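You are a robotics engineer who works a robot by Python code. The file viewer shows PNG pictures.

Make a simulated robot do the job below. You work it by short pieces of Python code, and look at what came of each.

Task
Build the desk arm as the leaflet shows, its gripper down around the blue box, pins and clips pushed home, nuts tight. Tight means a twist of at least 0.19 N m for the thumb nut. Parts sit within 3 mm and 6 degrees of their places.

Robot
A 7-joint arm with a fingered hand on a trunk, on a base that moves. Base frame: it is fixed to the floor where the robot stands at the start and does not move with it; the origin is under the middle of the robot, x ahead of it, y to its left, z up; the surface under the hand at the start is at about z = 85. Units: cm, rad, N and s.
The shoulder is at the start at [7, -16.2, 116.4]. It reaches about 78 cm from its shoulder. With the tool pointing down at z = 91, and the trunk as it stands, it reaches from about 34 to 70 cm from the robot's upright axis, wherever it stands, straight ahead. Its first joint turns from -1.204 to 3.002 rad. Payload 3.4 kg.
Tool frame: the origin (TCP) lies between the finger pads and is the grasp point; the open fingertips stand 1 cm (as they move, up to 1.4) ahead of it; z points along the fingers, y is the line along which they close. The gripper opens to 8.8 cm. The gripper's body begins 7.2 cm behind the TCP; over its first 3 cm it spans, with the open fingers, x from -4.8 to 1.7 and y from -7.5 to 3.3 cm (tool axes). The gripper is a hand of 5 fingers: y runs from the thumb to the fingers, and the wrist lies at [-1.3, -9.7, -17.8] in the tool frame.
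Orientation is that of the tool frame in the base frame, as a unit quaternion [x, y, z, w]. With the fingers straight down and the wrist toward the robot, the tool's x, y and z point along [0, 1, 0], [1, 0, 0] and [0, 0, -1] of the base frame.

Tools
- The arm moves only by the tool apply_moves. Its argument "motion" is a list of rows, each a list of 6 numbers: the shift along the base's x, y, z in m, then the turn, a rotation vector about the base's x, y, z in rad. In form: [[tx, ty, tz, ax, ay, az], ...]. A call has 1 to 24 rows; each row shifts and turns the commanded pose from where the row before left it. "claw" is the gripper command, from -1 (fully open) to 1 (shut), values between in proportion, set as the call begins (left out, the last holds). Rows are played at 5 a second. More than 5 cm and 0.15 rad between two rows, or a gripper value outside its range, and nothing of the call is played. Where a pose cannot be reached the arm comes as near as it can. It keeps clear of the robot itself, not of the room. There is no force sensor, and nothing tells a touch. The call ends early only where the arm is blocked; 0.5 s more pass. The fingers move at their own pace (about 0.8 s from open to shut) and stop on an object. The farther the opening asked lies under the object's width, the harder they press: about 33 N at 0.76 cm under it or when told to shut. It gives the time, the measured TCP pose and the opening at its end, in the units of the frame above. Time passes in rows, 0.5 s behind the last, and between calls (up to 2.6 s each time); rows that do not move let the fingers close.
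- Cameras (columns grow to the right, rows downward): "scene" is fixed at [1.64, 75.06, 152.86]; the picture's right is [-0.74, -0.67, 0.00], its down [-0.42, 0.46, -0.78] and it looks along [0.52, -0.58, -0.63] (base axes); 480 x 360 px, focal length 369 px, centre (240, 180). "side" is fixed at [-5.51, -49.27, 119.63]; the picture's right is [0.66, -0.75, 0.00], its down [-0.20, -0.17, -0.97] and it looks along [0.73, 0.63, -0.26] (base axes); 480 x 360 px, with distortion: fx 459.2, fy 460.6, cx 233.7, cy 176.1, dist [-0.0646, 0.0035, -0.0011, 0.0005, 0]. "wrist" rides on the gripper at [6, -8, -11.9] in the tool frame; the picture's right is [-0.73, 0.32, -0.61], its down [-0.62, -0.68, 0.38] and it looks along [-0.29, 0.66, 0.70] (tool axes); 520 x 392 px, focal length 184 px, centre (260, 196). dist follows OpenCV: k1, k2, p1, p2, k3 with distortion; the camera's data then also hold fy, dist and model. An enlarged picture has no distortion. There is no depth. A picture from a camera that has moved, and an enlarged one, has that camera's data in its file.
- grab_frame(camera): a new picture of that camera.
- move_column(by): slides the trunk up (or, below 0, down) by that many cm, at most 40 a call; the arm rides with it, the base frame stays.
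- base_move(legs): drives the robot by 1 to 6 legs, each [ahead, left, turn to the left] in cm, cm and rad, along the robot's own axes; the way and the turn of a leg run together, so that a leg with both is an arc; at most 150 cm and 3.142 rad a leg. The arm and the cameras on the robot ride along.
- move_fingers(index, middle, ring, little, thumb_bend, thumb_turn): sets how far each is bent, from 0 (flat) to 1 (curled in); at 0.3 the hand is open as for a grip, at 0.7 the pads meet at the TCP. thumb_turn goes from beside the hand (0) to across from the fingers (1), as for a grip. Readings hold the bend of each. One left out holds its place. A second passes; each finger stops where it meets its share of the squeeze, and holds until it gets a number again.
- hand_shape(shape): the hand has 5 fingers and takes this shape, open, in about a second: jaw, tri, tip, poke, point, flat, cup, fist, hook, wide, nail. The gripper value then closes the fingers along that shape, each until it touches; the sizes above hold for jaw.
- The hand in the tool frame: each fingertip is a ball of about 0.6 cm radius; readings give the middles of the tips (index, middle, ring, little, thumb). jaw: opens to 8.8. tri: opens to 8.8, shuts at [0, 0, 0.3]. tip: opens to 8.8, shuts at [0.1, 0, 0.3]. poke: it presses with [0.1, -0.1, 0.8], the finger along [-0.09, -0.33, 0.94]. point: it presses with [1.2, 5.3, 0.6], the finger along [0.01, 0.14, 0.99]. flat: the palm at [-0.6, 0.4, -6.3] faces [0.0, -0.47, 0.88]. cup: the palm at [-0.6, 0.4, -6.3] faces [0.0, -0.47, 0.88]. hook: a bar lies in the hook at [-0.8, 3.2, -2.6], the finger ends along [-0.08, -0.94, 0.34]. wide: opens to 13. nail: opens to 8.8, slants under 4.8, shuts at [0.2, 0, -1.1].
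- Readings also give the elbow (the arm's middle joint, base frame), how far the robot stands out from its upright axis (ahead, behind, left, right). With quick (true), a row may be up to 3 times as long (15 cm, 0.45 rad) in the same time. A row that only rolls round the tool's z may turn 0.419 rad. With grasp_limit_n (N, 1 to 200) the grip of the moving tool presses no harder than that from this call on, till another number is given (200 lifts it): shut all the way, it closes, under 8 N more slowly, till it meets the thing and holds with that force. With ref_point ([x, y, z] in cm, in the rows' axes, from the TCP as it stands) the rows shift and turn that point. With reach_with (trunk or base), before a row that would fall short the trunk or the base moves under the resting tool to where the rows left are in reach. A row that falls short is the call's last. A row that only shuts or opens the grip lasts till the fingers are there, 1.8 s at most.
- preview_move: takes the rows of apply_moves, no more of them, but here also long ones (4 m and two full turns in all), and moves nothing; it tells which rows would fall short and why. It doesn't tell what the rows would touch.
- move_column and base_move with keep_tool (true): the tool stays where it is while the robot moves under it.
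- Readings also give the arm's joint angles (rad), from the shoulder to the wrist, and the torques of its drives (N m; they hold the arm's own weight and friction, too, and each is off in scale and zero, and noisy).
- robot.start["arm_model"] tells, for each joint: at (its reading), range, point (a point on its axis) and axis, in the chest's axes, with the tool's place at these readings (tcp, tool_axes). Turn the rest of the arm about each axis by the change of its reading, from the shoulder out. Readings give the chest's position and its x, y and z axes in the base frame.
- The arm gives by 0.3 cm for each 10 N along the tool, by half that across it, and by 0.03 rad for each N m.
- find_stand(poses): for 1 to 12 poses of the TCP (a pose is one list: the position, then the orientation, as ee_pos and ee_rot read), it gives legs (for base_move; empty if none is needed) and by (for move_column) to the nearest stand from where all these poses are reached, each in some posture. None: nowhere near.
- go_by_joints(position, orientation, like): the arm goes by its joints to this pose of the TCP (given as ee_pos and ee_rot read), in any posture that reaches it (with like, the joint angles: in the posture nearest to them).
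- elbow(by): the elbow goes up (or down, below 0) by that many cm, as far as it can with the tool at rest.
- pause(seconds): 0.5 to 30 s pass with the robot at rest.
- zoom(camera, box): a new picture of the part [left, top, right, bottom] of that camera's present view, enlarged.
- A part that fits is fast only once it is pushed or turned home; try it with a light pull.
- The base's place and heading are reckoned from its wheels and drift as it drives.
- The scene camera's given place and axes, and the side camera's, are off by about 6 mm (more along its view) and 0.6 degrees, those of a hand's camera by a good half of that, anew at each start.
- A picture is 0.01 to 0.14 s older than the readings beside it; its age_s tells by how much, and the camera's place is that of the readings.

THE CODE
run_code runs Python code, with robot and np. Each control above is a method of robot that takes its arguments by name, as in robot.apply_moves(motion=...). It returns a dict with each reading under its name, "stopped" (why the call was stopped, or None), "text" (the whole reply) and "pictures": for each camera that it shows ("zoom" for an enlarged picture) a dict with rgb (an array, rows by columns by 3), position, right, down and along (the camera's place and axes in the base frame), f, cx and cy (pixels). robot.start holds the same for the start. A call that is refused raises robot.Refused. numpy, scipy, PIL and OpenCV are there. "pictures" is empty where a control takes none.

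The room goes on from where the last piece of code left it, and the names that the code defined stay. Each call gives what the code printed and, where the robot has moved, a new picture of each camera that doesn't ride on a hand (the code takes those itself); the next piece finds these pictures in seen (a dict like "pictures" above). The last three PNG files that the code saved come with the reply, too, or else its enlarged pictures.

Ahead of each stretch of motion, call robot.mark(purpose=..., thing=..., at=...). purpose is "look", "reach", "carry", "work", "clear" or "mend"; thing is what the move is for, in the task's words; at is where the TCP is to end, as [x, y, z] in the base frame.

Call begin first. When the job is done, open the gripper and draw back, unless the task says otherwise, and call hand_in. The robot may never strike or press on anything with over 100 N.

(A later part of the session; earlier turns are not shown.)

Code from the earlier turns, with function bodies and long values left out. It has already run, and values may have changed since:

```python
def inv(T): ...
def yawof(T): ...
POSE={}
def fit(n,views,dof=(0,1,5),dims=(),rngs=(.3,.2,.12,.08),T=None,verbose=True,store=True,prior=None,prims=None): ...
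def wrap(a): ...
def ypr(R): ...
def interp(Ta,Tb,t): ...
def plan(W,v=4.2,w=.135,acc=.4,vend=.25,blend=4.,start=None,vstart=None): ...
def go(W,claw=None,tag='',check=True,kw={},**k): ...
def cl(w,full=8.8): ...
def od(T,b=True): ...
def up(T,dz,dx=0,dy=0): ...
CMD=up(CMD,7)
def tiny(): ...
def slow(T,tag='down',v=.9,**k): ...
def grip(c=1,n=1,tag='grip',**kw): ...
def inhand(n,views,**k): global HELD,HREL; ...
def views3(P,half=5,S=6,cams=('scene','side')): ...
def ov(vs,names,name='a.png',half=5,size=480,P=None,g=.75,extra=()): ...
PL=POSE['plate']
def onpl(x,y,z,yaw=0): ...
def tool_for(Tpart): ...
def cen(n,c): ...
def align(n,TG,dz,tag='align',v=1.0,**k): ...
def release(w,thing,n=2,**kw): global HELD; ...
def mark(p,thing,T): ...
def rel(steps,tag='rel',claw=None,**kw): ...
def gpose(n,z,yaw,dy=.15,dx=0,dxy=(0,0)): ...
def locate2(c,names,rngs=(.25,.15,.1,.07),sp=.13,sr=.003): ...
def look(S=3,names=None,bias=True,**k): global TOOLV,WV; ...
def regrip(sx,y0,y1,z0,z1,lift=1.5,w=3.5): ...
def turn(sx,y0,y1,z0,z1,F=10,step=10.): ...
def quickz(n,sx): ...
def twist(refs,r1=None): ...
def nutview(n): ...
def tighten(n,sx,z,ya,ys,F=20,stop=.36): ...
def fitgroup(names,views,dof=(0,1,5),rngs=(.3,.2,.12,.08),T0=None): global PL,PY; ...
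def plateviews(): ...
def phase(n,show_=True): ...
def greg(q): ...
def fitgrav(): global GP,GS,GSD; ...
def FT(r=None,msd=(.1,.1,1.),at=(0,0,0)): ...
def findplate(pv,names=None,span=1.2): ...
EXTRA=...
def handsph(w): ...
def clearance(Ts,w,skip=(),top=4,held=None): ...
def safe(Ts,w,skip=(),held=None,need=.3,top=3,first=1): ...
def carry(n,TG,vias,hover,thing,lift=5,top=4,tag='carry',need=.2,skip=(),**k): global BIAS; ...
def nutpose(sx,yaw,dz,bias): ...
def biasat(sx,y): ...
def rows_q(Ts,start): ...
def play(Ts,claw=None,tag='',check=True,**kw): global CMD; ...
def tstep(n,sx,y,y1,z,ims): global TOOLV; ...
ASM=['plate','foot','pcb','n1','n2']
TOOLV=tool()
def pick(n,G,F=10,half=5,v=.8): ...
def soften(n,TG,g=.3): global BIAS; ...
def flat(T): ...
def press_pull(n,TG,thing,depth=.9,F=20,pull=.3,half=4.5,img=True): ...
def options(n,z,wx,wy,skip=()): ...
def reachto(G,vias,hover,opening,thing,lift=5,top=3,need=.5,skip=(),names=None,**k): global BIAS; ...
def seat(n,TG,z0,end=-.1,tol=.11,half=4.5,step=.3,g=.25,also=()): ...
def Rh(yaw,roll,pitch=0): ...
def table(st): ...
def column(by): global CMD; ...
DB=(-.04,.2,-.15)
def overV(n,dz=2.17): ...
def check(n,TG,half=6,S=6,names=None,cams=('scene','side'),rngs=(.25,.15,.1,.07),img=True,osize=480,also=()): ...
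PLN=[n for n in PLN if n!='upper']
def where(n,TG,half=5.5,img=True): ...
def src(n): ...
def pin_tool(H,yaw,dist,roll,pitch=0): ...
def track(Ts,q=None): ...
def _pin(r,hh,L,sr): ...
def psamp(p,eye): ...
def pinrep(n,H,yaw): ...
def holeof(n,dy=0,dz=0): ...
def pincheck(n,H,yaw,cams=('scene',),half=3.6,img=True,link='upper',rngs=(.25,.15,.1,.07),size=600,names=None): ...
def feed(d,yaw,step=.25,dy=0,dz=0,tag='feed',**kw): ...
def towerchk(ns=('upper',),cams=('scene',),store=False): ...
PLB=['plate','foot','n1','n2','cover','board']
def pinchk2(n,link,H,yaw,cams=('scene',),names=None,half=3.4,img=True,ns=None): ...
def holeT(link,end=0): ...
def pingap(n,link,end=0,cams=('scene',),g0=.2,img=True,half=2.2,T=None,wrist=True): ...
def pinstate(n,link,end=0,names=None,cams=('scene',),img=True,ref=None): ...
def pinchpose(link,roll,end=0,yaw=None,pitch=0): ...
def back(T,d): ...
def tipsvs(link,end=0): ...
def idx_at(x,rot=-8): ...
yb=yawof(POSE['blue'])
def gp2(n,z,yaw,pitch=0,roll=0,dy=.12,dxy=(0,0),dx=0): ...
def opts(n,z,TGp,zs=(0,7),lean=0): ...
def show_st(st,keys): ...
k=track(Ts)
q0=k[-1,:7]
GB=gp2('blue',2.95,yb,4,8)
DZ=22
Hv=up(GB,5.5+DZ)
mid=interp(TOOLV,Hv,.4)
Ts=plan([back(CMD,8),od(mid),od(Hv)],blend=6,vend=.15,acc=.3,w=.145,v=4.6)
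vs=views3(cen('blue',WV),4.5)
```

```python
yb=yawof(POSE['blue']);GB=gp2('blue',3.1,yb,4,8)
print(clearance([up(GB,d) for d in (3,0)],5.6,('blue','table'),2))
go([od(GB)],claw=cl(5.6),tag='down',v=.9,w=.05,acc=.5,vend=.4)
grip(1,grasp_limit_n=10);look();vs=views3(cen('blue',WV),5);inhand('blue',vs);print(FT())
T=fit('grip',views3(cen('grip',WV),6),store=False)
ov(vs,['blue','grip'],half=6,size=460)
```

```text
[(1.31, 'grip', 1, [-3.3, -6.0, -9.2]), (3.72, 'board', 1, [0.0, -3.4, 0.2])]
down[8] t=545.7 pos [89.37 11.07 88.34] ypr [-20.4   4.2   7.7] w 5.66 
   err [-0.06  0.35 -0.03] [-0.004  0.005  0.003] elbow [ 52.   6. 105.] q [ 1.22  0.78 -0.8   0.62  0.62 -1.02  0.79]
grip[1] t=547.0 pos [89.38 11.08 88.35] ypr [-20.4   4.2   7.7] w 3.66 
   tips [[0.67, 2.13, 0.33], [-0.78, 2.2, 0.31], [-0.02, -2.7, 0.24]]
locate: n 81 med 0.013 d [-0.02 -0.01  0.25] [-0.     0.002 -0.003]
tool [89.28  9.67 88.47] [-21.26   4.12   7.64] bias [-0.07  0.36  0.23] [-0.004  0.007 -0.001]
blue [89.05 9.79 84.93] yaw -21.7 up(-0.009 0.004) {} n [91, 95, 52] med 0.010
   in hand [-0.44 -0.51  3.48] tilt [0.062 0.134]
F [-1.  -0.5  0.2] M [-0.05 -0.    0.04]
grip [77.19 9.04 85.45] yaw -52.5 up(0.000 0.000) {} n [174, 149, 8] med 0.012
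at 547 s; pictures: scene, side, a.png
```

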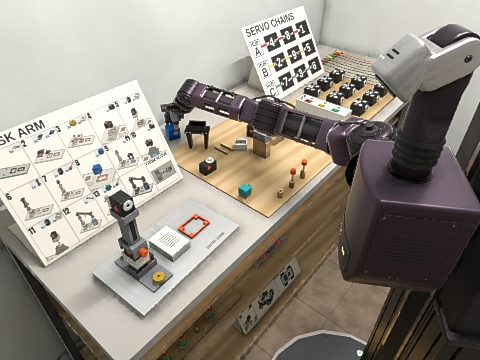

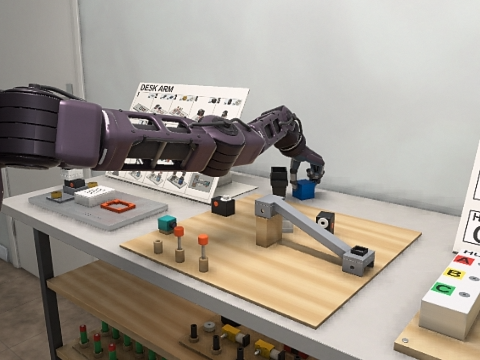

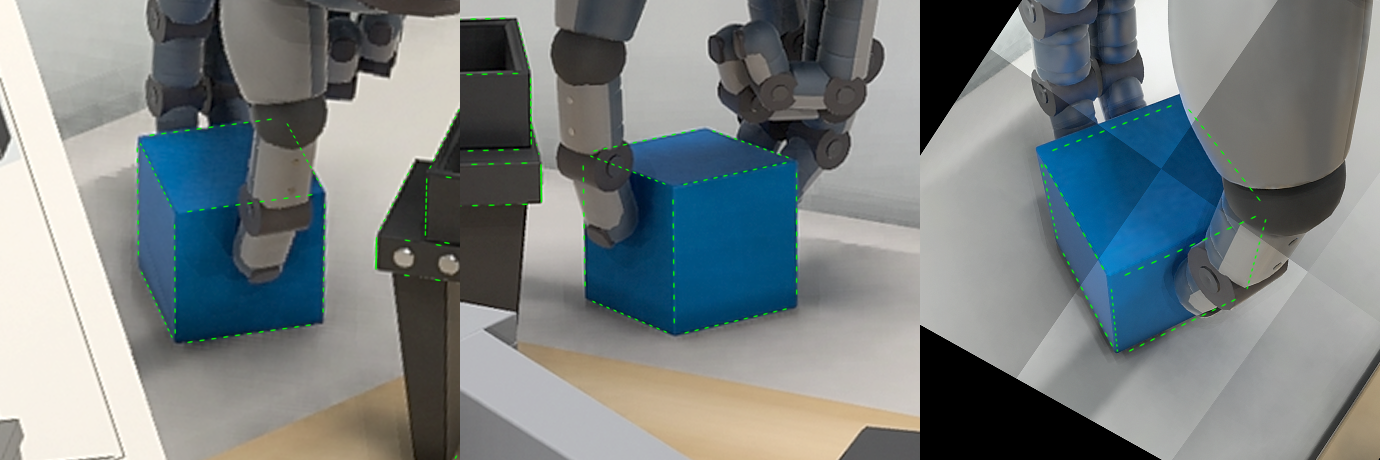

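```python
TG=onpl(0,-8.12,-.03)
mark('carry','blue box',tool_for(TG))
column(16)
BIAS=(np.array(DB),np.eye(3));Ht=tool_for(up(TG,3.2));print(np.round(ypr(Ht[:3,:3]),1))
mid=interp(TOOLV,Ht,.55);mid[:3,3]=[62,20,103]
Ts=plan([od(mid),od(up(Ht,4)),od(Ht)],blend=7,vend=.12,acc=.3);safe(Ts,4.2,(),'blue',need=1.0)
k=track(Ts);print(np.round(k[::3],2))
play(Ts,tag='carry')
vs=check('blue',TG,6,6,names=PLN,rngs=(.4,.25,.15,.1,.07),osize=520,also=('plate',))
```

```text
col t=549.6 pos [ 89.4   11.05 104.13] ypr [-20.4   4.2   7.7] w 3.45 
[7.4, 20.42, 126.09] [-0.03  0.33 -0.24]
[4.6 3.6 7.7]
   clear [(2.52, 'plate', 14, [-2.4, -2.1, 3.1]), (3.59, 'cover', 14, [1.6, -2.1, 3.7]), (4.75, 'table', 14, [-2.4, -2.1, 3.1])]
[[ 1.17  0.85 -0.8   0.78  0.64 -1.07  0.85  0.  ]
 [ 0.89  1.09 -0.77  1.5   0.66 -1.29  1.19  0.  ]
 [ 1.02  1.27 -1.13  2.03  0.68 -1.38  1.58  0.  ]
 [ 1.74  1.06 -2.12  2.28  0.63 -1.38  2.11  0.  ]
 [ 1.76  0.6  -2.31  2.24  0.62 -1.38  2.47  0.  ]
 [ 1.65  0.55 -2.33  2.16  0.53 -1.37  2.52  0.  ]]
carry[16] t=554.0 pos [51.51 36.   93.16] ypr [5.2 3.4 7.7] w 3.33 
   err [-0.04  0.32 -0.16] [ 0.     0.004 -0.001] elbow [ 53.  14. 125.] q [ 1.61  0.56 -2.29  2.15  0.53 -1.39  2.48]
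locate: n 578 med 0.016 d [ 0.   -0.01  0.12] [ 0.     0.001 -0.001]
tool [51.74 35.04 93.15] [4.49 3.31 7.73] bias [-0.03  0.31 -0.04] [ 0.     0.005 -0.002]
blue [51.52 35.16 89.94] yaw 3.9 up(-0.002 0.017) {} n [92, 95, 57] med 0.008
   in hand [-0.29 -0.39  3.18] tilt [0.057 0.151]
   off target: xyz [0.096 0.226 3.642] rot deg [-0.96 -0.02 -0.26]
   tips [[0.82, 2.22, 0.43], [-0.78, 2.2, 0.31], [-0.02, -2.61, 0.28]]
at 554 s; pictures: scene, side, a.png
```

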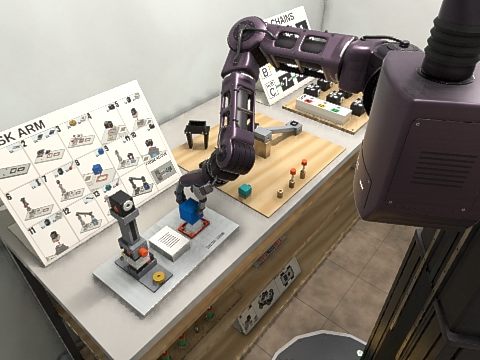

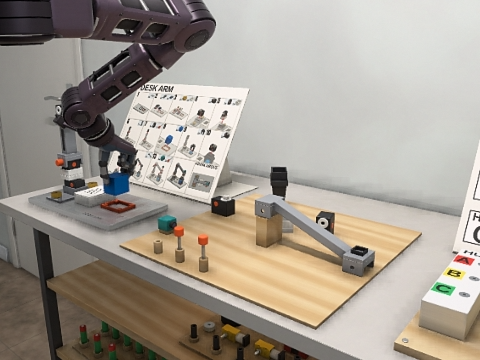

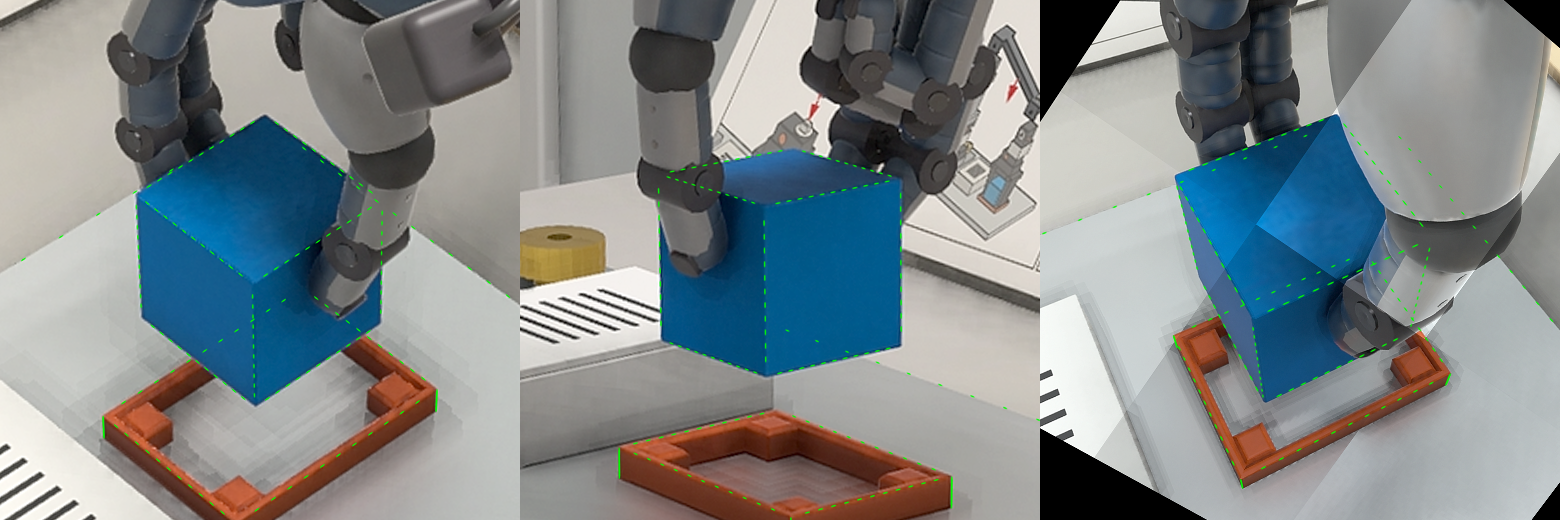

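```python
vs=seat('blue',TG,1.2,end=-.05,tol=.13,half=5,step=.3,g=.1,also=('plate',))
```

```text
align[6] t=555.7 pos [51.31 35.73 90.94] ypr [5.6 3.3 8.4] w 3.33 
   err [-0.18  0.31  0.06] [-0.006  0.005  0.001] elbow [ 53.  14. 124.] q [ 1.54  0.56 -2.3   2.11  0.45 -1.37  2.5 ]
locate: n 516 med 0.016 d [-0.06 -0.08  0.04] [0.001 0.001 0.   ]
tool [51.47 34.7  90.84] [4.93 3.2  8.44] bias [-0.24  0.23  0.1 ] [-0.005  0.006  0.002]
blue [51.25 34.86 87.63] yaw 4.5 up(0.001 0.005) {} n [93, 95, 57] med 0.009
   in hand [-0.29 -0.39  3.18] tilt [0.058 0.152]
   off target: xyz [-0.201 -0.056  1.335] rot deg [-0.3   0.1   0.27]
   tips [[0.82, 2.22, 0.43], [-0.78, 2.2, 0.31], [-0.02, -2.61, 0.28]]
align[1] t=556.3 pos [51.5  35.81 90.75] ypr [5.2 3.7 8.8] w 3.33 
   err [-0.16  0.34  0.01] [-0.003 -0.001 -0.001] elbow [ 53.  13. 123.] q [ 1.54  0.56 -2.3   2.1   0.44 -1.37  2.51]
locate: n 509 med 0.014 d [-0.04 -0.11  0.01] [ 0.     0.003 -0.001]
tool [51.69 34.75 90.63] [4.43 3.51 8.79] bias [-0.19  0.24  0.02] [-0.003  0.002 -0.002]
blue [51.47 34.97 87.43] yaw 3.2 up(0.000 -0.003) {} n [94, 93, 57] med 0.009
   in hand [-0.25 -0.4   3.18] tilt [0.061 0.149]
   off target: xyz [0.029 0.043 1.129] rot deg [ 0.18 -0.01 -1.  ]
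   tips [[0.82, 2.22, 0.43], [-0.78, 2.2, 0.31], [0.07, -2.61, 0.25]]
insert[5] t=557.6 pos [51.51 35.76 89.51] ypr [6.3 3.5 8.8] w 3.34 
   err [-0.13  0.31 -0.05] [0.    0.002 0.002] elbow [ 53.  13. 123.] q [ 1.51  0.55 -2.32  2.07  0.41 -1.34  2.52]
F [-0.4 -0.6  1.6] M [-0.09 -0.03 -0.03]
locate: n 463 med 0.014 d [0.02 0.01 0.22] [ 0.001  0.001 -0.003]
tool [51.75 34.82 89.59] [5.48 3.45 8.92] bias [-0.11  0.32  0.17] [ 0.002  0.003 -0.   ]
blue [51.49 35.00 86.41] yaw 4.0 up(0.006 0.008) {} n [81, 69, 51] med 0.008
   in hand [-0.28 -0.43  3.16] tilt [0.067 0.162]
   off target: xyz [0.054 0.069 0.111] rot deg [-0.45  0.37 -0.17]
   tips [[0.83, 2.14, 0.38], [-0.67, 2.06, 0.34], [0.07, -2.61, 0.25]]
at 558 s; pictures: scene, side, t.png, a.png
```

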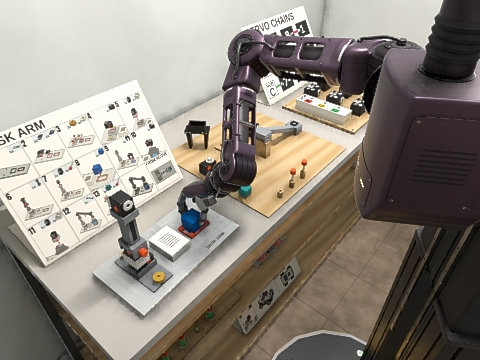

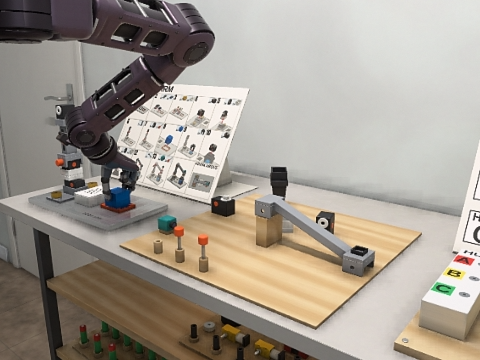

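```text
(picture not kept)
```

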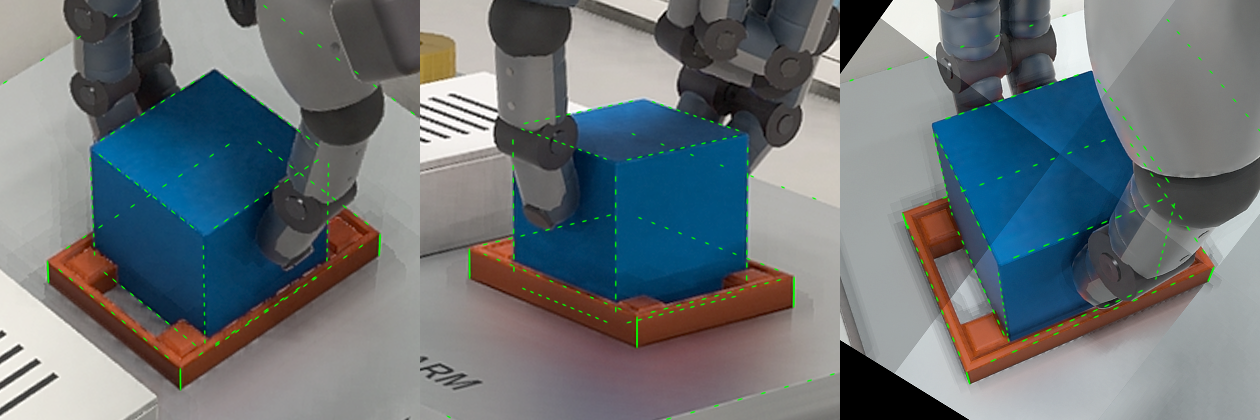

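```python
release(5.5,'blue box',n=1)
ASM.append('blue');look(names=PLN)
vs=views3(cen('blue',WV),5);fit('blue',vs,dof=range(6));print(np.round(inv(PL)@POSE['blue'],3)[:3]);PLN.append('blue')
options('grip',8.6,4.8,6.6)
G=gpose('grip',8.62,yawof(POSE['grip'])+90,.15)
reachto(G,[(63,20,103,25)],3.2,6.6,'gripper',lift=7,top=3,skip=('blue',))
vs=views3(cen('grip',WV),6);fit('grip',vs);ov(vs,'grip',half=6,size=520)
```

```text
open[1] t=558.9 pos [51.59 35.71 89.57] ypr [6.3 3.5 8.8] w 5.75 
   tips [[0.82, 3.44, 0.34], [-0.71, 3.42, 0.25], [0.06, -3.34, 0.26]]
locate: n 450 med 0.015 d [-0.01  0.04  0.04] [-0.     0.    -0.003]
tool [51.8  34.8  89.47] [5.43 3.47 8.82] bias [-0.06  0.31  0.05] [ 0.     0.003 -0.001]
blue [51.50 35.00 86.38] yaw 4.0 up(0.000 0.004) {} n [81, 65, 57] med 0.008
[[ 1.     0.003  0.001  0.059]
 [-0.003  1.     0.004 -8.052]
 [-0.001 -0.004  1.     0.053]]
grip yaw -53 x reach [(3.38, 'leaflet'), (8.76, 'st1')]
grip yaw 37 y reach [(6.97, 'st1'), (7.59, 'st2')]
grip yaw 127 x ----- [(8.5, 'st1'), (8.68, 'HA')]
grip yaw -143 y ----- [(3.0, 'leaflet'), (6.87, 'st1')]
   clear [(2.33, 'grip', 11, [0.0, -3.9, 0.2]), (7.07, 'leaflet', 6, [0.7, 4.4, -1.1]), (8.52, 'plate', 0, [0.0, -3.9, 0.2])]
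reach[14] t=562.7 pos [77.32 10.38 97.49] ypr [38.2  0.1 -0.1] w 6.74 
   err [-0.12  0.18 -0.07] [-0.    -0.002  0.   ] elbow [ 48.  -6. 126.] q [ 1.63  1.23 -2.08  1.21  1.94 -0.52 -0.28]
locate: n 426 med 0.020 d [ 0.11 -0.04 -0.02] [ 0.003  0.002 -0.   ]
tool [77.34  9.08 97.34] [37.44  0.05  0.09] bias [-0.01  0.15 -0.09] [ 0.002  0.    -0.   ]
to go [-0.03  0.05 -3.26]
grip [77.19 9.04 85.45] yaw -52.5 up(0.000 0.000) {} n [174, 149, 131] med 0.010
at 563 s; pictures: scene, side, a.png
```

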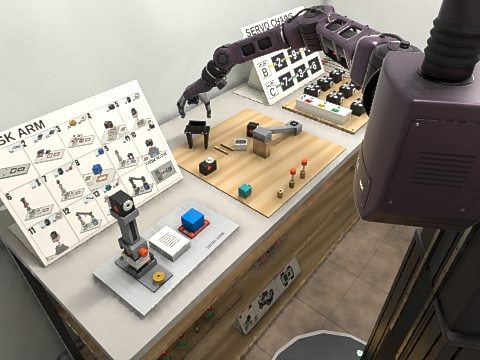

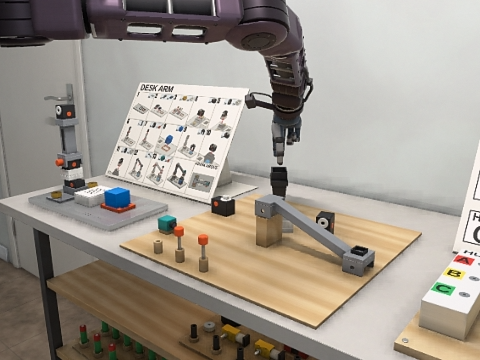

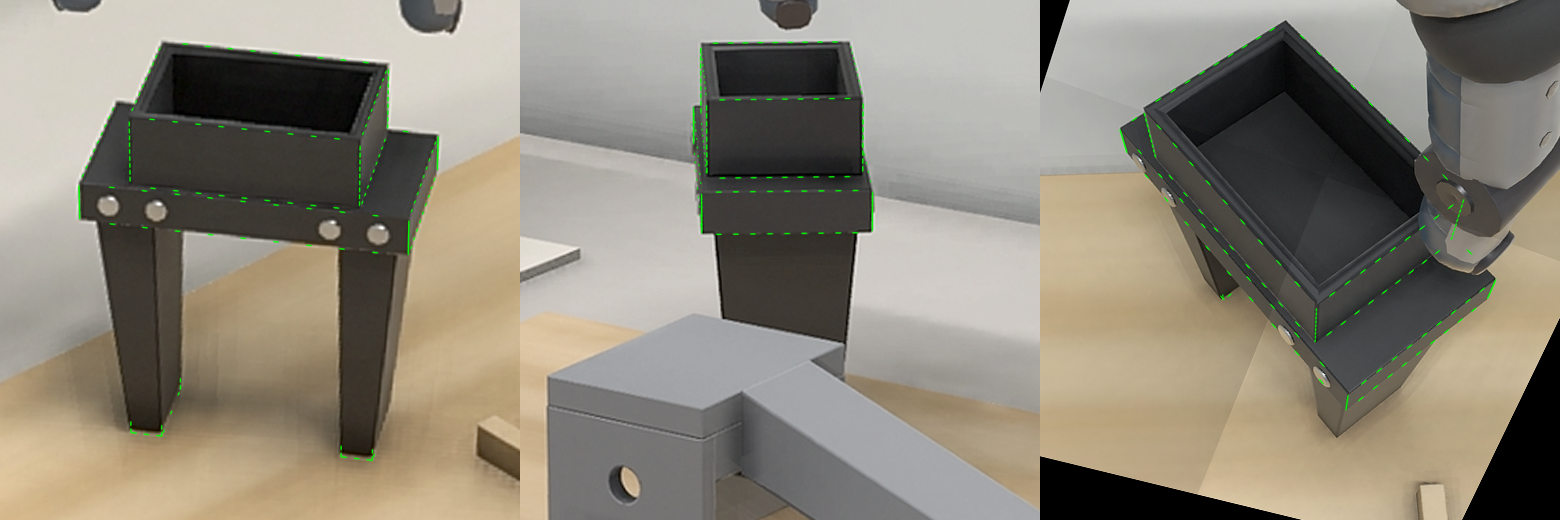

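```python
G=gpose('grip',8.62,yawof(POSE['grip'])+90,.15)
PLN.remove('grip')
slow(G,v=.8);grip(1,grasp_limit_n=10);look(names=[n for n in POSE if n!='grip']);vs=views3(cen('grip',WV),6);inhand('grip',vs)
ov(vs,'grip',half=6,size=420)
```

```text
down[6] t=564.3 pos [77.25 10.47 94.34] ypr [38.2  0.1 -0.1] w 6.74 
   err [-0.16  0.22  0.04] [ 0.002 -0.002 -0.002] elbow [ 49.  -5. 124.] q [ 1.51  1.19 -2.04  1.16  2.01 -0.45 -0.35]
grip[1] t=565.6 pos [77.25 10.48 94.35] ypr [38.2  0.1 -0.1] w 5.13 
   tips [[0.62, 2.86, 0.37], [-0.74, 2.71, 0.29], [-0.03, -3.5, 0.27]]
locate: n 259 med 0.025 d [ 0.07  0.06 -0.08] [ 0.002  0.001 -0.001]
tool [77.24  9.28 94.13] [37.43  0.07  0.02] bias [-0.09  0.3  -0.03] [ 0.003 -0.001 -0.003]
grip [77.10 8.94 85.49] yaw -52.6 up(-0.005 -0.000) {} n [172, 145, 108] med 0.011
   in hand [-0.19 -0.33  8.64] tilt [-0.003  0.003]
at 566 s; pictures: scene, side, a.png
```

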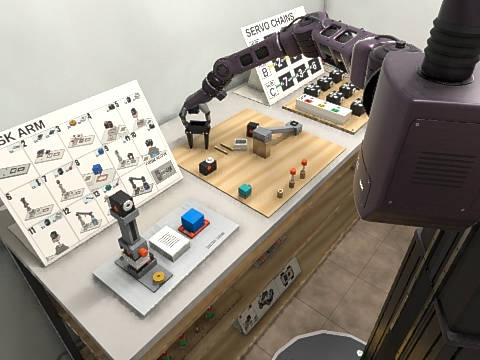

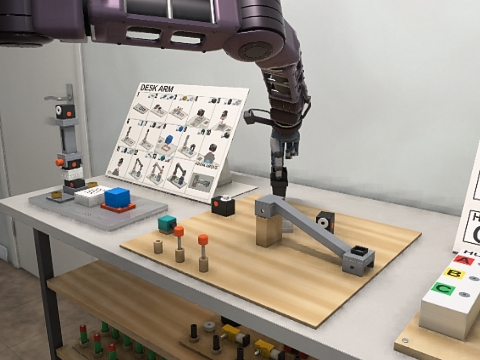

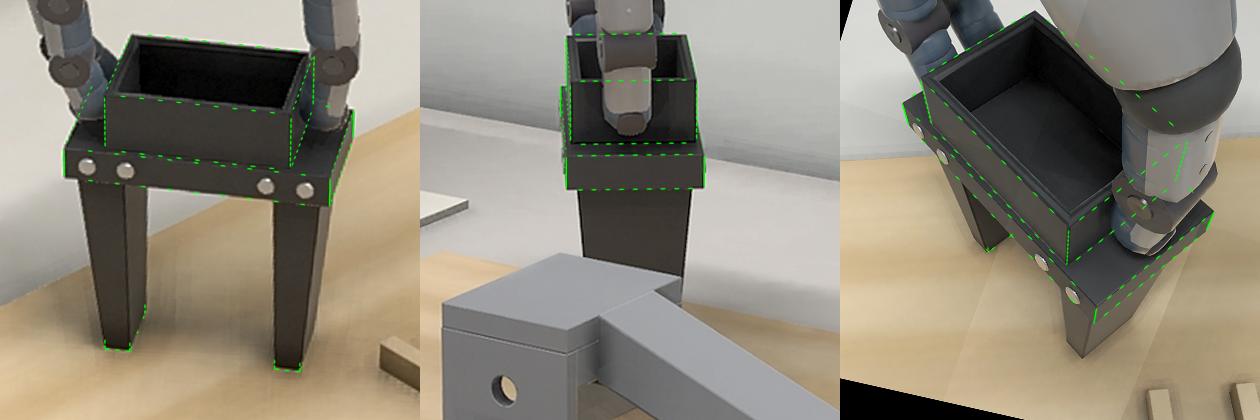

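```python
TG=onpl(.03,-8.09,.03)
carry('grip',TG,[(62,20,105,65)],6.6,'gripper',lift=9,top=2.5)
vs=check('grip',TG,7,6,names=PLN,also=('blue',),osize=520,rngs=(.4,.25,.15,.1,.07))
```

```text
hover [ 51.28  35.3  101.6 ] [94.2 -0.2  0.2]
   clear [(2.77, 'blue', 13, [0.6, 1.8, 8.6]), (3.47, 'st1', 0, [0.6, -3.2, 8.7]), (3.69, 'board', 0, [0.8, -3.1, 8.7])]
   clear [(5.51, 'blue', 6, [0.8, 2.5, 8.6]), (5.96, 'HA', 1, [0.8, -2.5, 8.7]), (7.36, 'leaflet', 1, [-1.0, 2.6, 8.6])]
carry[15] t=569.6 pos [ 51.08  36.43 101.86] ypr [94.8 -0.3  0.1] w 4.67 
   err [-0.01  0.38 -0.03] [-0.003 -0.001 -0.002] elbow [ 51.   3. 129.] q [ 1.74  0.94 -2.04  2.    1.56 -0.59 -0.05]
locate: n 788 med 0.019 d [-0.04  0.01  0.04] [-0.001  0.002  0.002]
tool [ 51.27  35.49 101.76] [94.23 -0.38  0.27] bias [-0.05  0.39  0.01] [-0.004  0.002 -0.   ]
grip [51.18 35.09 93.10] yaw 4.0 up(0.034 0.011) {} n [163, 169, 104] med 0.020
   in hand [ 0.08 -0.34  8.66] tilt [ 0.002 -0.03 ]
   off target: xyz [-0.283  0.149  6.746] rot deg [-0.51  2.01 -0.22]
   tips [[0.7, 2.64, 0.38], [-0.66, 2.75, 0.33], [0.01, -3.35, 0.36]]
at 570 s; pictures: scene, side, a.png
```

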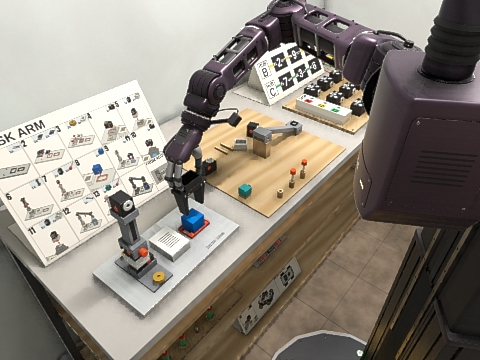

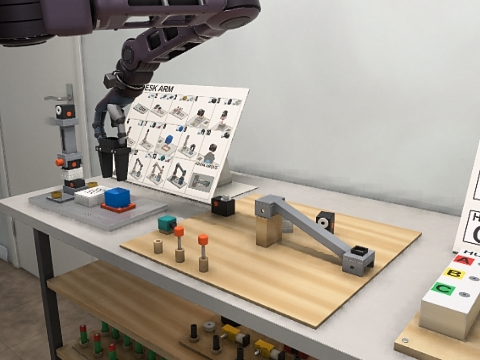

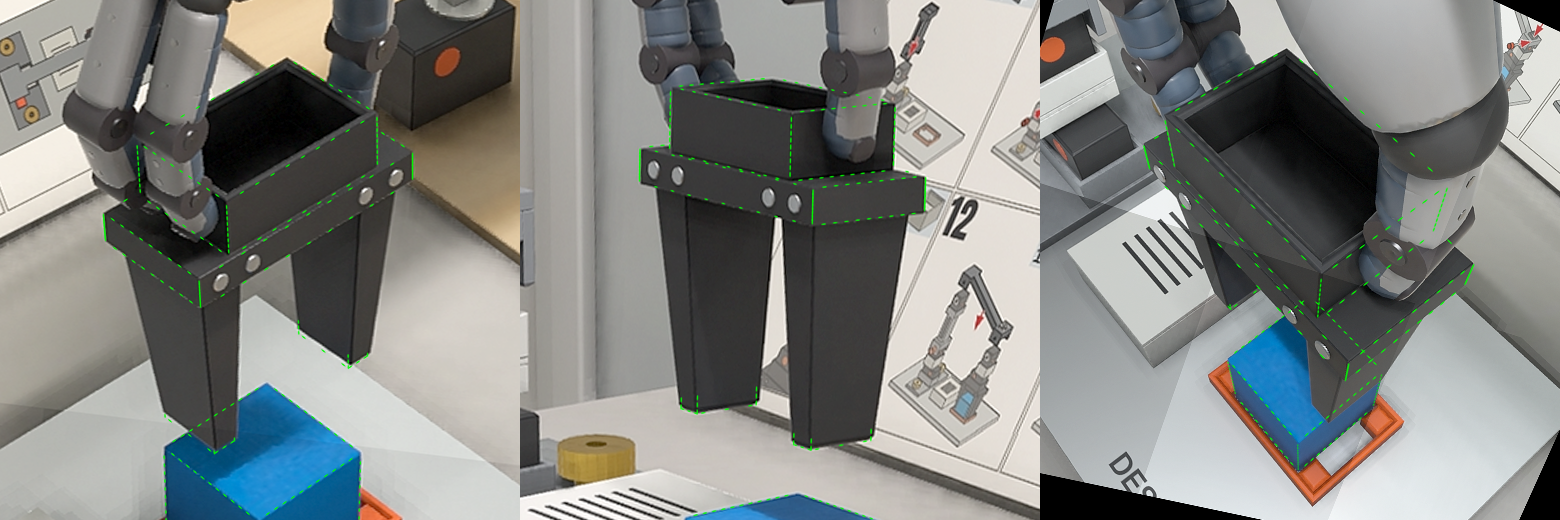

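```python
BIAS=(BIAS[0]*[1,.85,1],BIAS[1])
align('grip',TG,4.45,v=.6)
vs=check('grip',TG,7,6,names=PLN,also=('blue',),osize=440)
```

```text
align[6] t=571.3 pos [51.07 36.15 99.5 ] ypr [95.4  0.4 -1.7] w 4.68 
   err [-0.02  0.27 -0.1 ] [0.    0.002 0.004] elbow [ 51.   2. 128.] q [ 1.69  0.94 -2.06  2.01  1.43 -0.53  0.  ]
locate: n 787 med 0.021 d [-0.07  0.03  0.15] [-0.001  0.003 -0.   ]
tool [51.23 35.23 99.51] [94.69  0.36 -1.55] bias [-0.09  0.3   0.05] [-0.     0.005  0.004]
grip [51.27 34.98 90.86] yaw 3.2 up(0.011 -0.009) {} n [163, 168, 105] med 0.018
   in hand [ 0.21 -0.31  8.65] tilt [-0.003 -0.037]
   off target: xyz [-0.2    0.038  4.499] rot deg [ 0.53  0.6  -0.97]
   tips [[0.7, 2.64, 0.38], [-0.66, 2.75, 0.33], [0.16, -3.31, 0.3]]
at 571 s; pictures: scene, side, a.png
```

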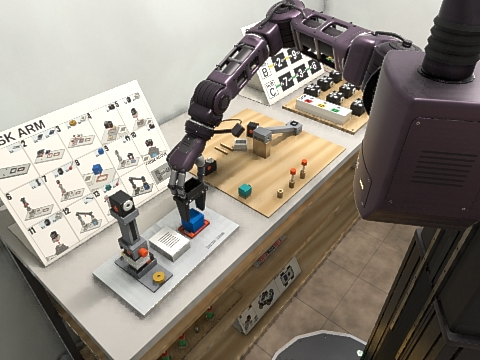

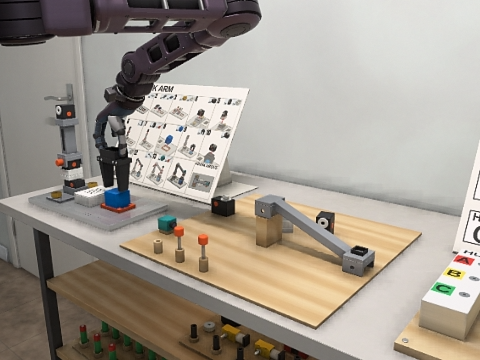

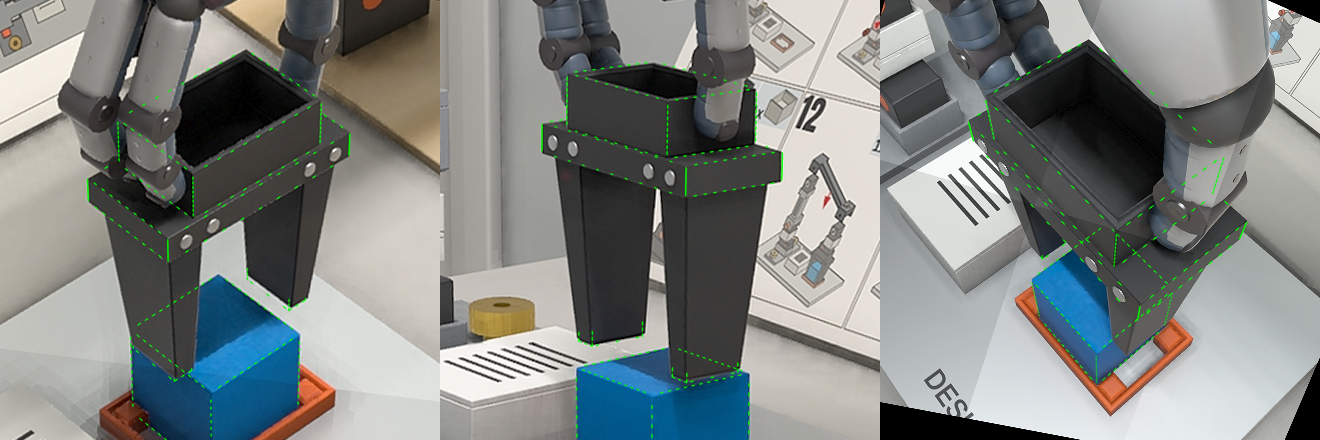

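```python
rel([(0.08,0,-.25),(0.07,0,-.3),(0,0,-.4),(0,0,-.5),(0,0,-.55),(0,0,-.55),(0,0,-.45),(0,0,-.3)],tag='insert');print(FT())
vs=check('grip',TG,7,6,names=[n for n in PLN if n!='blue'],also=('blue','plate'),osize=480)
fit('blue',vs,dof=(0,1,5),store=False)
```

```text
insert[8] t=573.4 pos [51.15 36.32 96.38] ypr [95.4  0.4 -1.7] w 4.70 
   err [-0.09  0.43  0.08] [0.    0.002 0.004] elbow [ 52.   3. 126.] q [ 1.61  0.91 -2.09  1.96  1.35 -0.46  0.02]
F [ 0.3 -0.5 -0.2] M [0.06 0.03 0.01]
locate: n 701 med 0.018 d [ 0.09 -0.07 -0.03] [-0.     0.002 -0.001]
tool [51.47 35.3  96.22] [94.68  0.37 -1.62] bias [0.   0.36 0.05] [0.    0.004 0.004]
grip [51.71 35.03 87.53] yaw 4.6 up(-0.005 -0.004) {} n [151, 153, 97] med 0.015
   in hand [ 0.03 -0.34  8.68] tilt [ 0.003 -0.023]
   off target: xyz [0.243 0.055 1.175] rot deg [ 0.21 -0.29  0.42]
   tips [[0.83, 2.79, 0.4], [-0.68, 2.74, 0.43], [0.01, -3.29, 0.38]]
blue [51.50 34.98 86.38] yaw 4.6 up(0.000 0.004) {} n [48, 47, 51] med 0.015
at 573 s; pictures: scene, side, a.png
```

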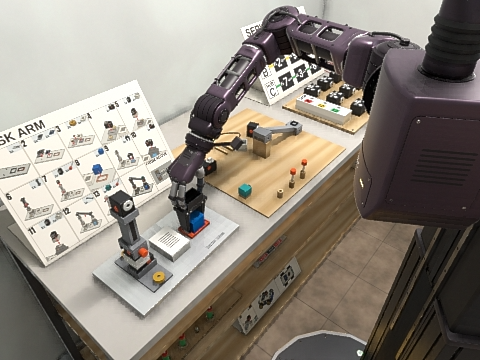

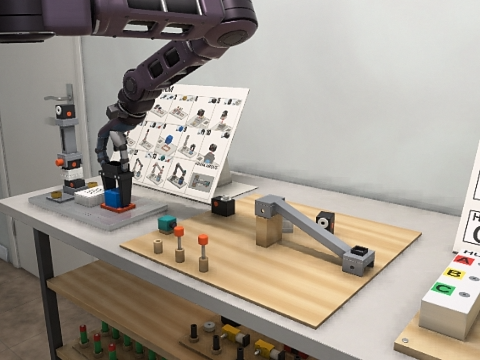

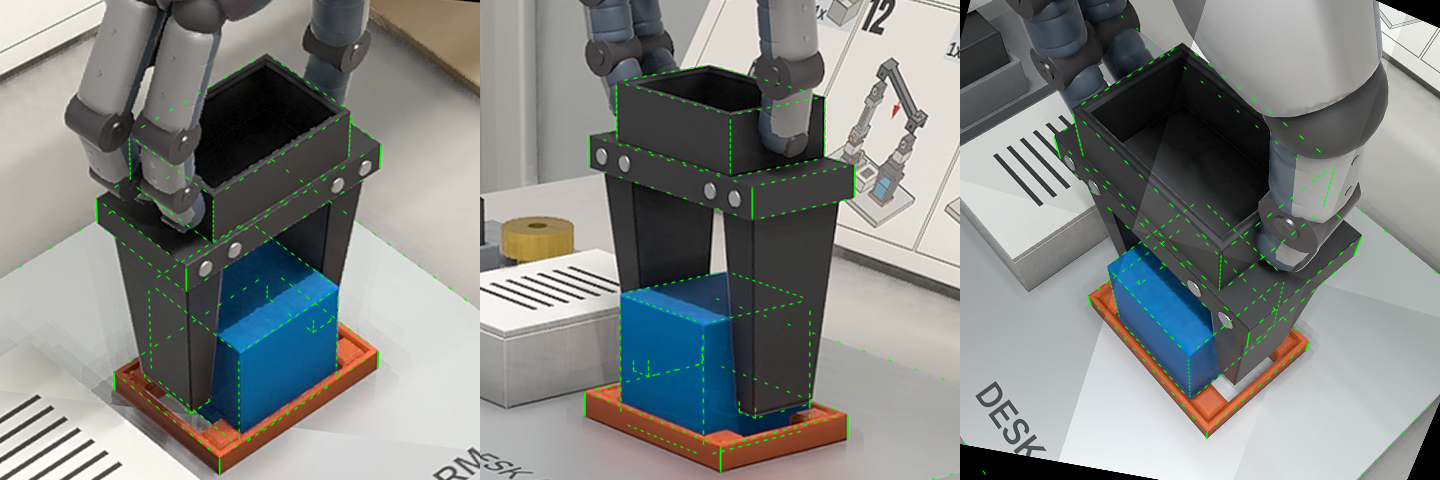

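```python
rel([(-.2,-.05,-.1),(0,0,-.1)],tag='align')
vs=check('grip',TG,7,6,names=[n for n in PLN if n!='blue'],img=False)
d=inv(TG)@POSE['grip']
if abs(d[0,3]+.03)<.13 and abs(d[1,3]+.03)<.12:
    rel([(0,0,-.2),(0,0,-.25),(0,0,-.25),(0,0,-.25),(0,0,-.15)],tag='insert');print(FT())
    vs=check('grip',TG,7,6,names=[n for n in PLN if n!='blue'],img=False)
ov(vs,['grip'],half=4.5,size=480,P=TG[:3,3]+[0,0,1.5])
```

```text
align[2] t=573.9 pos [50.92 36.16 96.07] ypr [95.3  0.5 -1.7] w 4.71 
   err [-0.12  0.34 -0.03] [0.002 0.002 0.002] elbow [ 52.   3. 126.] q [ 1.61  0.91 -2.09  1.96  1.33 -0.46  0.04]
locate: n 701 med 0.019 d [ 0.08 -0.    0.08] [-0.002  0.003  0.001]
tool [51.23 35.21 96.01] [94.66  0.39 -1.56] bias [-0.04  0.34  0.05] [0.    0.005 0.003]
grip [51.48 34.94 87.33] yaw 4.1 up(-0.011 -0.002) {} n [151, 153, 97] med 0.016
   in hand [ 0.01 -0.35  8.68] tilt [ 0.006 -0.016]
   off target: xyz [ 0.011 -0.022  0.97 ] rot deg [ 0.06 -0.62 -0.05]
   tips [[0.83, 2.79, 0.4], [-0.68, 2.74, 0.43], [0.14, -3.32, 0.28]]
insert[5] t=575.1 pos [51.01 36.2  95.16] ypr [95.5  0.6 -1.7] w 4.71 
   err [-0.03  0.38  0.16] [0.004 0.002 0.006] elbow [ 52.   4. 126.] q [ 1.58  0.91 -2.09  1.94  1.31 -0.44  0.04]
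F [0.4 1.2 1.1] M [-0.03  0.02  0.03]
locate: n 699 med 0.018 d [-0.   -0.06 -0.04] [-0.003  0.002 -0.002]
tool [51.23 35.19 94.99] [94.74  0.44 -1.62] bias [-0.03  0.32  0.12] [0.001 0.004 0.005]
grip [51.46 34.92 86.32] yaw 4.1 up(-0.008 -0.001) {} n [146, 143, 98] med 0.015
   in hand [ 0.04 -0.36  8.67] tilt [ 0.007 -0.02 ]
   off target: xyz [-0.009 -0.036 -0.037] rot deg [ 0.04 -0.47 -0.05]
   tips [[0.83, 2.79, 0.4], [-0.68, 2.74, 0.43], [0.14, -3.32, 0.28]]
at 575 s; pictures: scene, side, t.png, a.png
```

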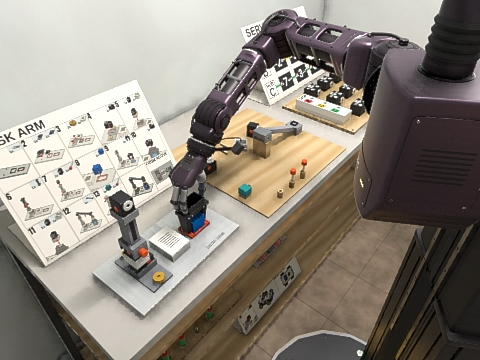

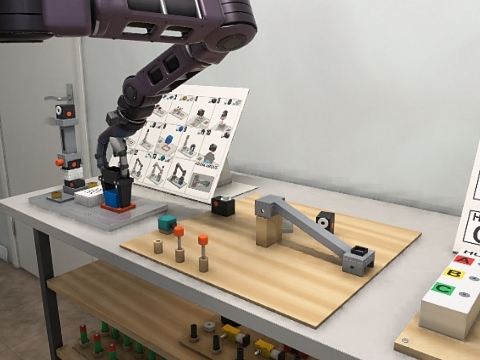

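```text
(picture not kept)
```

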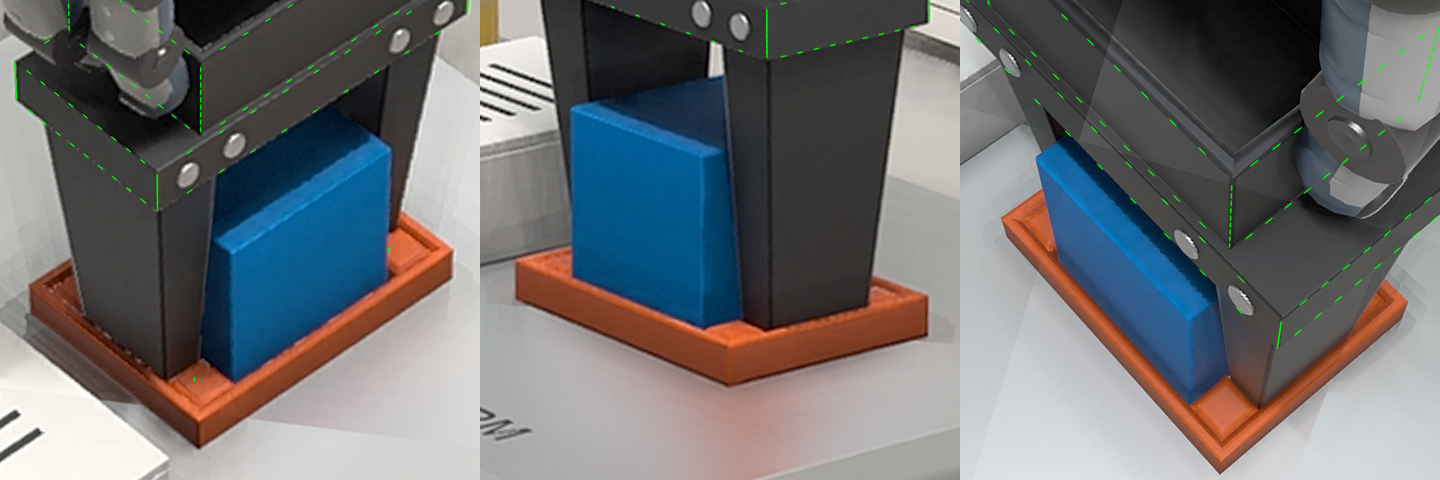

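```python
vs=press_pull('grip',TG,'gripper',depth=.7,F=18,pull=.3,half=7)
```

```text
press[4] t=576.2 pos [50.97 36.24 94.88] ypr [95.5  0.6 -1.9] w 4.32 
   err [-0.07  0.42  0.58] [ 0.004 -0.     0.006] elbow [ 52.   4. 125.] q [ 1.57  0.9  -2.09  1.93  1.31 -0.44  0.04]
locate: n 734 med 0.018 d [-0.05 -0.    0.07] [-0.001  0.001 -0.001]
tool [51.15 35.29 94.81] [94.74  0.55 -1.78] 
grip [51.45 34.93 86.32] yaw 4.0 up(-0.004 -0.000) {} n [144, 144, 97] med 0.016
   in hand [-0.01 -0.47  8.5 ] tilt [ 0.01  -0.027]
   off target: xyz [-0.021 -0.032 -0.038] rot deg [-0.01 -0.2  -0.15]
   F [ 1.  -1.8 13.7] M [ 0.01 -0.04 -0.09] [[0.7, 2.57, 0.28], [-0.84, 2.57, 0.18], [-0.01, -3.43, 0.22]]
pull[3] t=577.2 pos [50.97 36.15 95.15] ypr [95.5  0.6 -1.7] w 4.37 
   err [-0.07  0.33 -0.15] [0.004 0.002 0.006] elbow [ 52.   3. 126.] q [ 1.58  0.91 -2.09  1.95  1.32 -0.45  0.03]
locate: n 739 med 0.018 d [ 0.01 -0.04  0.06] [-0.004  0.003 -0.002]
tool [51.21 35.16 95.08] [94.72  0.4  -1.55] 
grip [51.45 34.93 86.42] yaw 3.8 up(-0.007 -0.007) {} n [148, 142, 99] med 0.017
   in hand [ 0.01 -0.32  8.66] tilt [ 0.001 -0.02 ]
   off target: xyz [-0.022 -0.028  0.064] rot deg [ 0.37 -0.4  -0.39]
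   F [-0.2  0.8 -1.2] M [ 0.07 -0.04 -0.11] [[0.66, 2.74, 0.46], [-0.8, 2.7, 0.34], [-0.05, -3.33, 0.24]]
rose by 0.102
at 577 s; pictures: scene, side, t.png, a.png
```

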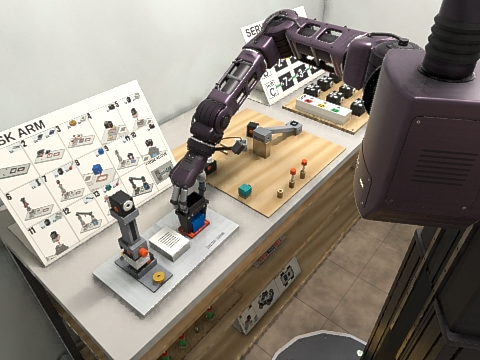

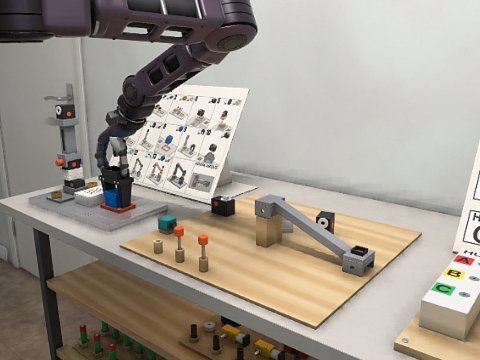

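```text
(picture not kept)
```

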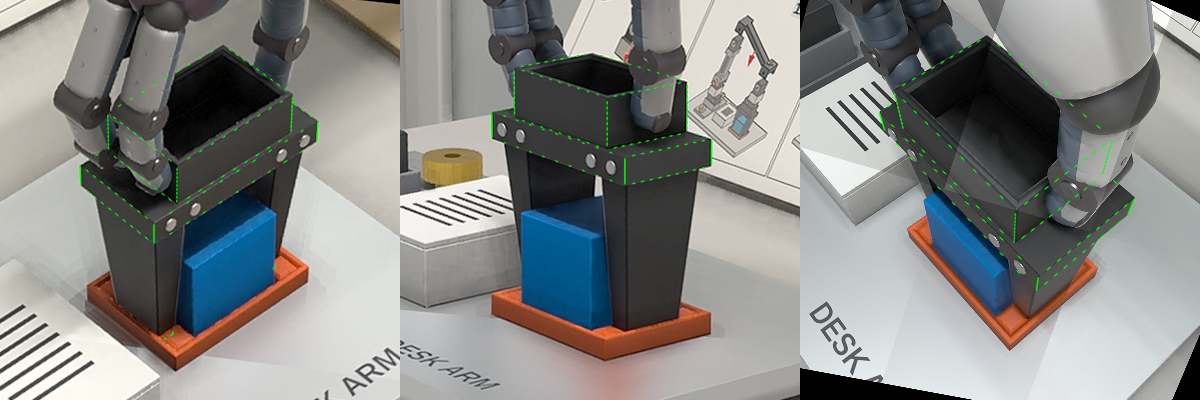

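```python
rel([(0,0,-.2)],check=False)
release(6.6,'gripper',n=1,grasp_limit_n=10)
ASM.append('grip');POSE['grip']=up(POSE['grip'],-.1);look(names=PLN)
vs=views3(cen('grip',WV),7);fit('grip',vs,dof=range(6));print(np.round(inv(PL)@POSE['grip'],3)[:3]);PLN.append('grip')
options('HA',3.1,4.1,5.9)
G=gpose('HA',3.1,wrap(yawof(POSE['HA'])-90),.2);print(np.round(ypr(G[:3,:3]),1))
reachto(G,[(59,24,100,92)],3.2,5.9,'wrist roll servo',lift=5,top=3,skip=('grip','HA'))
vs=views3(cen('HA',WV),4.5);fit('HA',vs);ov(vs,'HA',half=4.5,size=420)
```

```text
rel[1] t=577.8 pos [50.99 36.19 95.18] ypr [95.5  0.6 -1.7] w 4.40 
   err [-0.05  0.37  0.08] [0.004 0.002 0.006] elbow [ 52.   4. 125.] q [ 1.58  0.91 -2.09  1.94  1.31 -0.44  0.03]
open[1] t=579.1 pos [50.97 36.14 95.14] ypr [95.5  0.5 -1.7] w 6.78 
   tips [[0.7, 3.97, 0.39], [-0.68, 3.93, 0.35], [-0.02, -4.07, 0.33]]
locate: n 733 med 0.020 d [ 0.01 -0.06 -0.05] [-0.003  0.002 -0.002]
tool [51.21 35.13 94.96] [94.69  0.34 -1.59] bias [-0.06  0.26 -0.  ] [-0.001  0.004  0.004]
grip [51.42 34.94 86.31] yaw 4.7 up(0.006 -0.002) {} n [146, 140, 90] med 0.016
[[ 1.    -0.009  0.006 -0.024]
 [ 0.009  1.    -0.002 -8.106]
 [-0.006  0.002  1.    -0.015]]
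HA yaw -180 x ----- [(3.21, 'leaflet'), (9.4, 'st1')]
HA yaw -90 y ----- [(3.17, 'leaflet'), (5.83, 'st1')]
HA yaw 0 x reach [(6.07, 'leaflet'), (8.12, 'st1')]
HA yaw 90 y reach [(4.44, 'leaflet'), (6.28, 'st1')]
[90.4 -0.   0. ]
   clear [(5.54, 'board', 8, [0.7, 3.6, 0.3]), (5.83, 'leaflet', 8, [-0.7, 3.6, 0.3]), (6.1, 'table', 8, [0.7, 3.6, 0.3])]
reach[11] t=581.8 pos [65.63 17.26 92.09] ypr [91.3 -0.  -0.1] w 6.11 
   err [-0.27  0.21  0.05] [-0.    -0.002  0.003] elbow [ 48.  -5. 123.] q [ 1.33  1.2  -1.85  1.34  2.33 -0.75 -1.34]
locate: n 976 med 0.021 d [ 0.08  0.08 -0.08] [-0.     0.003 -0.001]
tool [65.71 16.22 91.88] [90.5  -0.02  0.08] bias [-0.19  0.3  -0.03] [-0.001  0.001  0.002]
to go [ 0.16 -0.09 -3.32]
HA [65.85 15.93 85.45] yaw -179.5 up(0.000 0.000) {} n [138, 127, 131] med 0.013
at 582 s; pictures: scene, side, a.png
```

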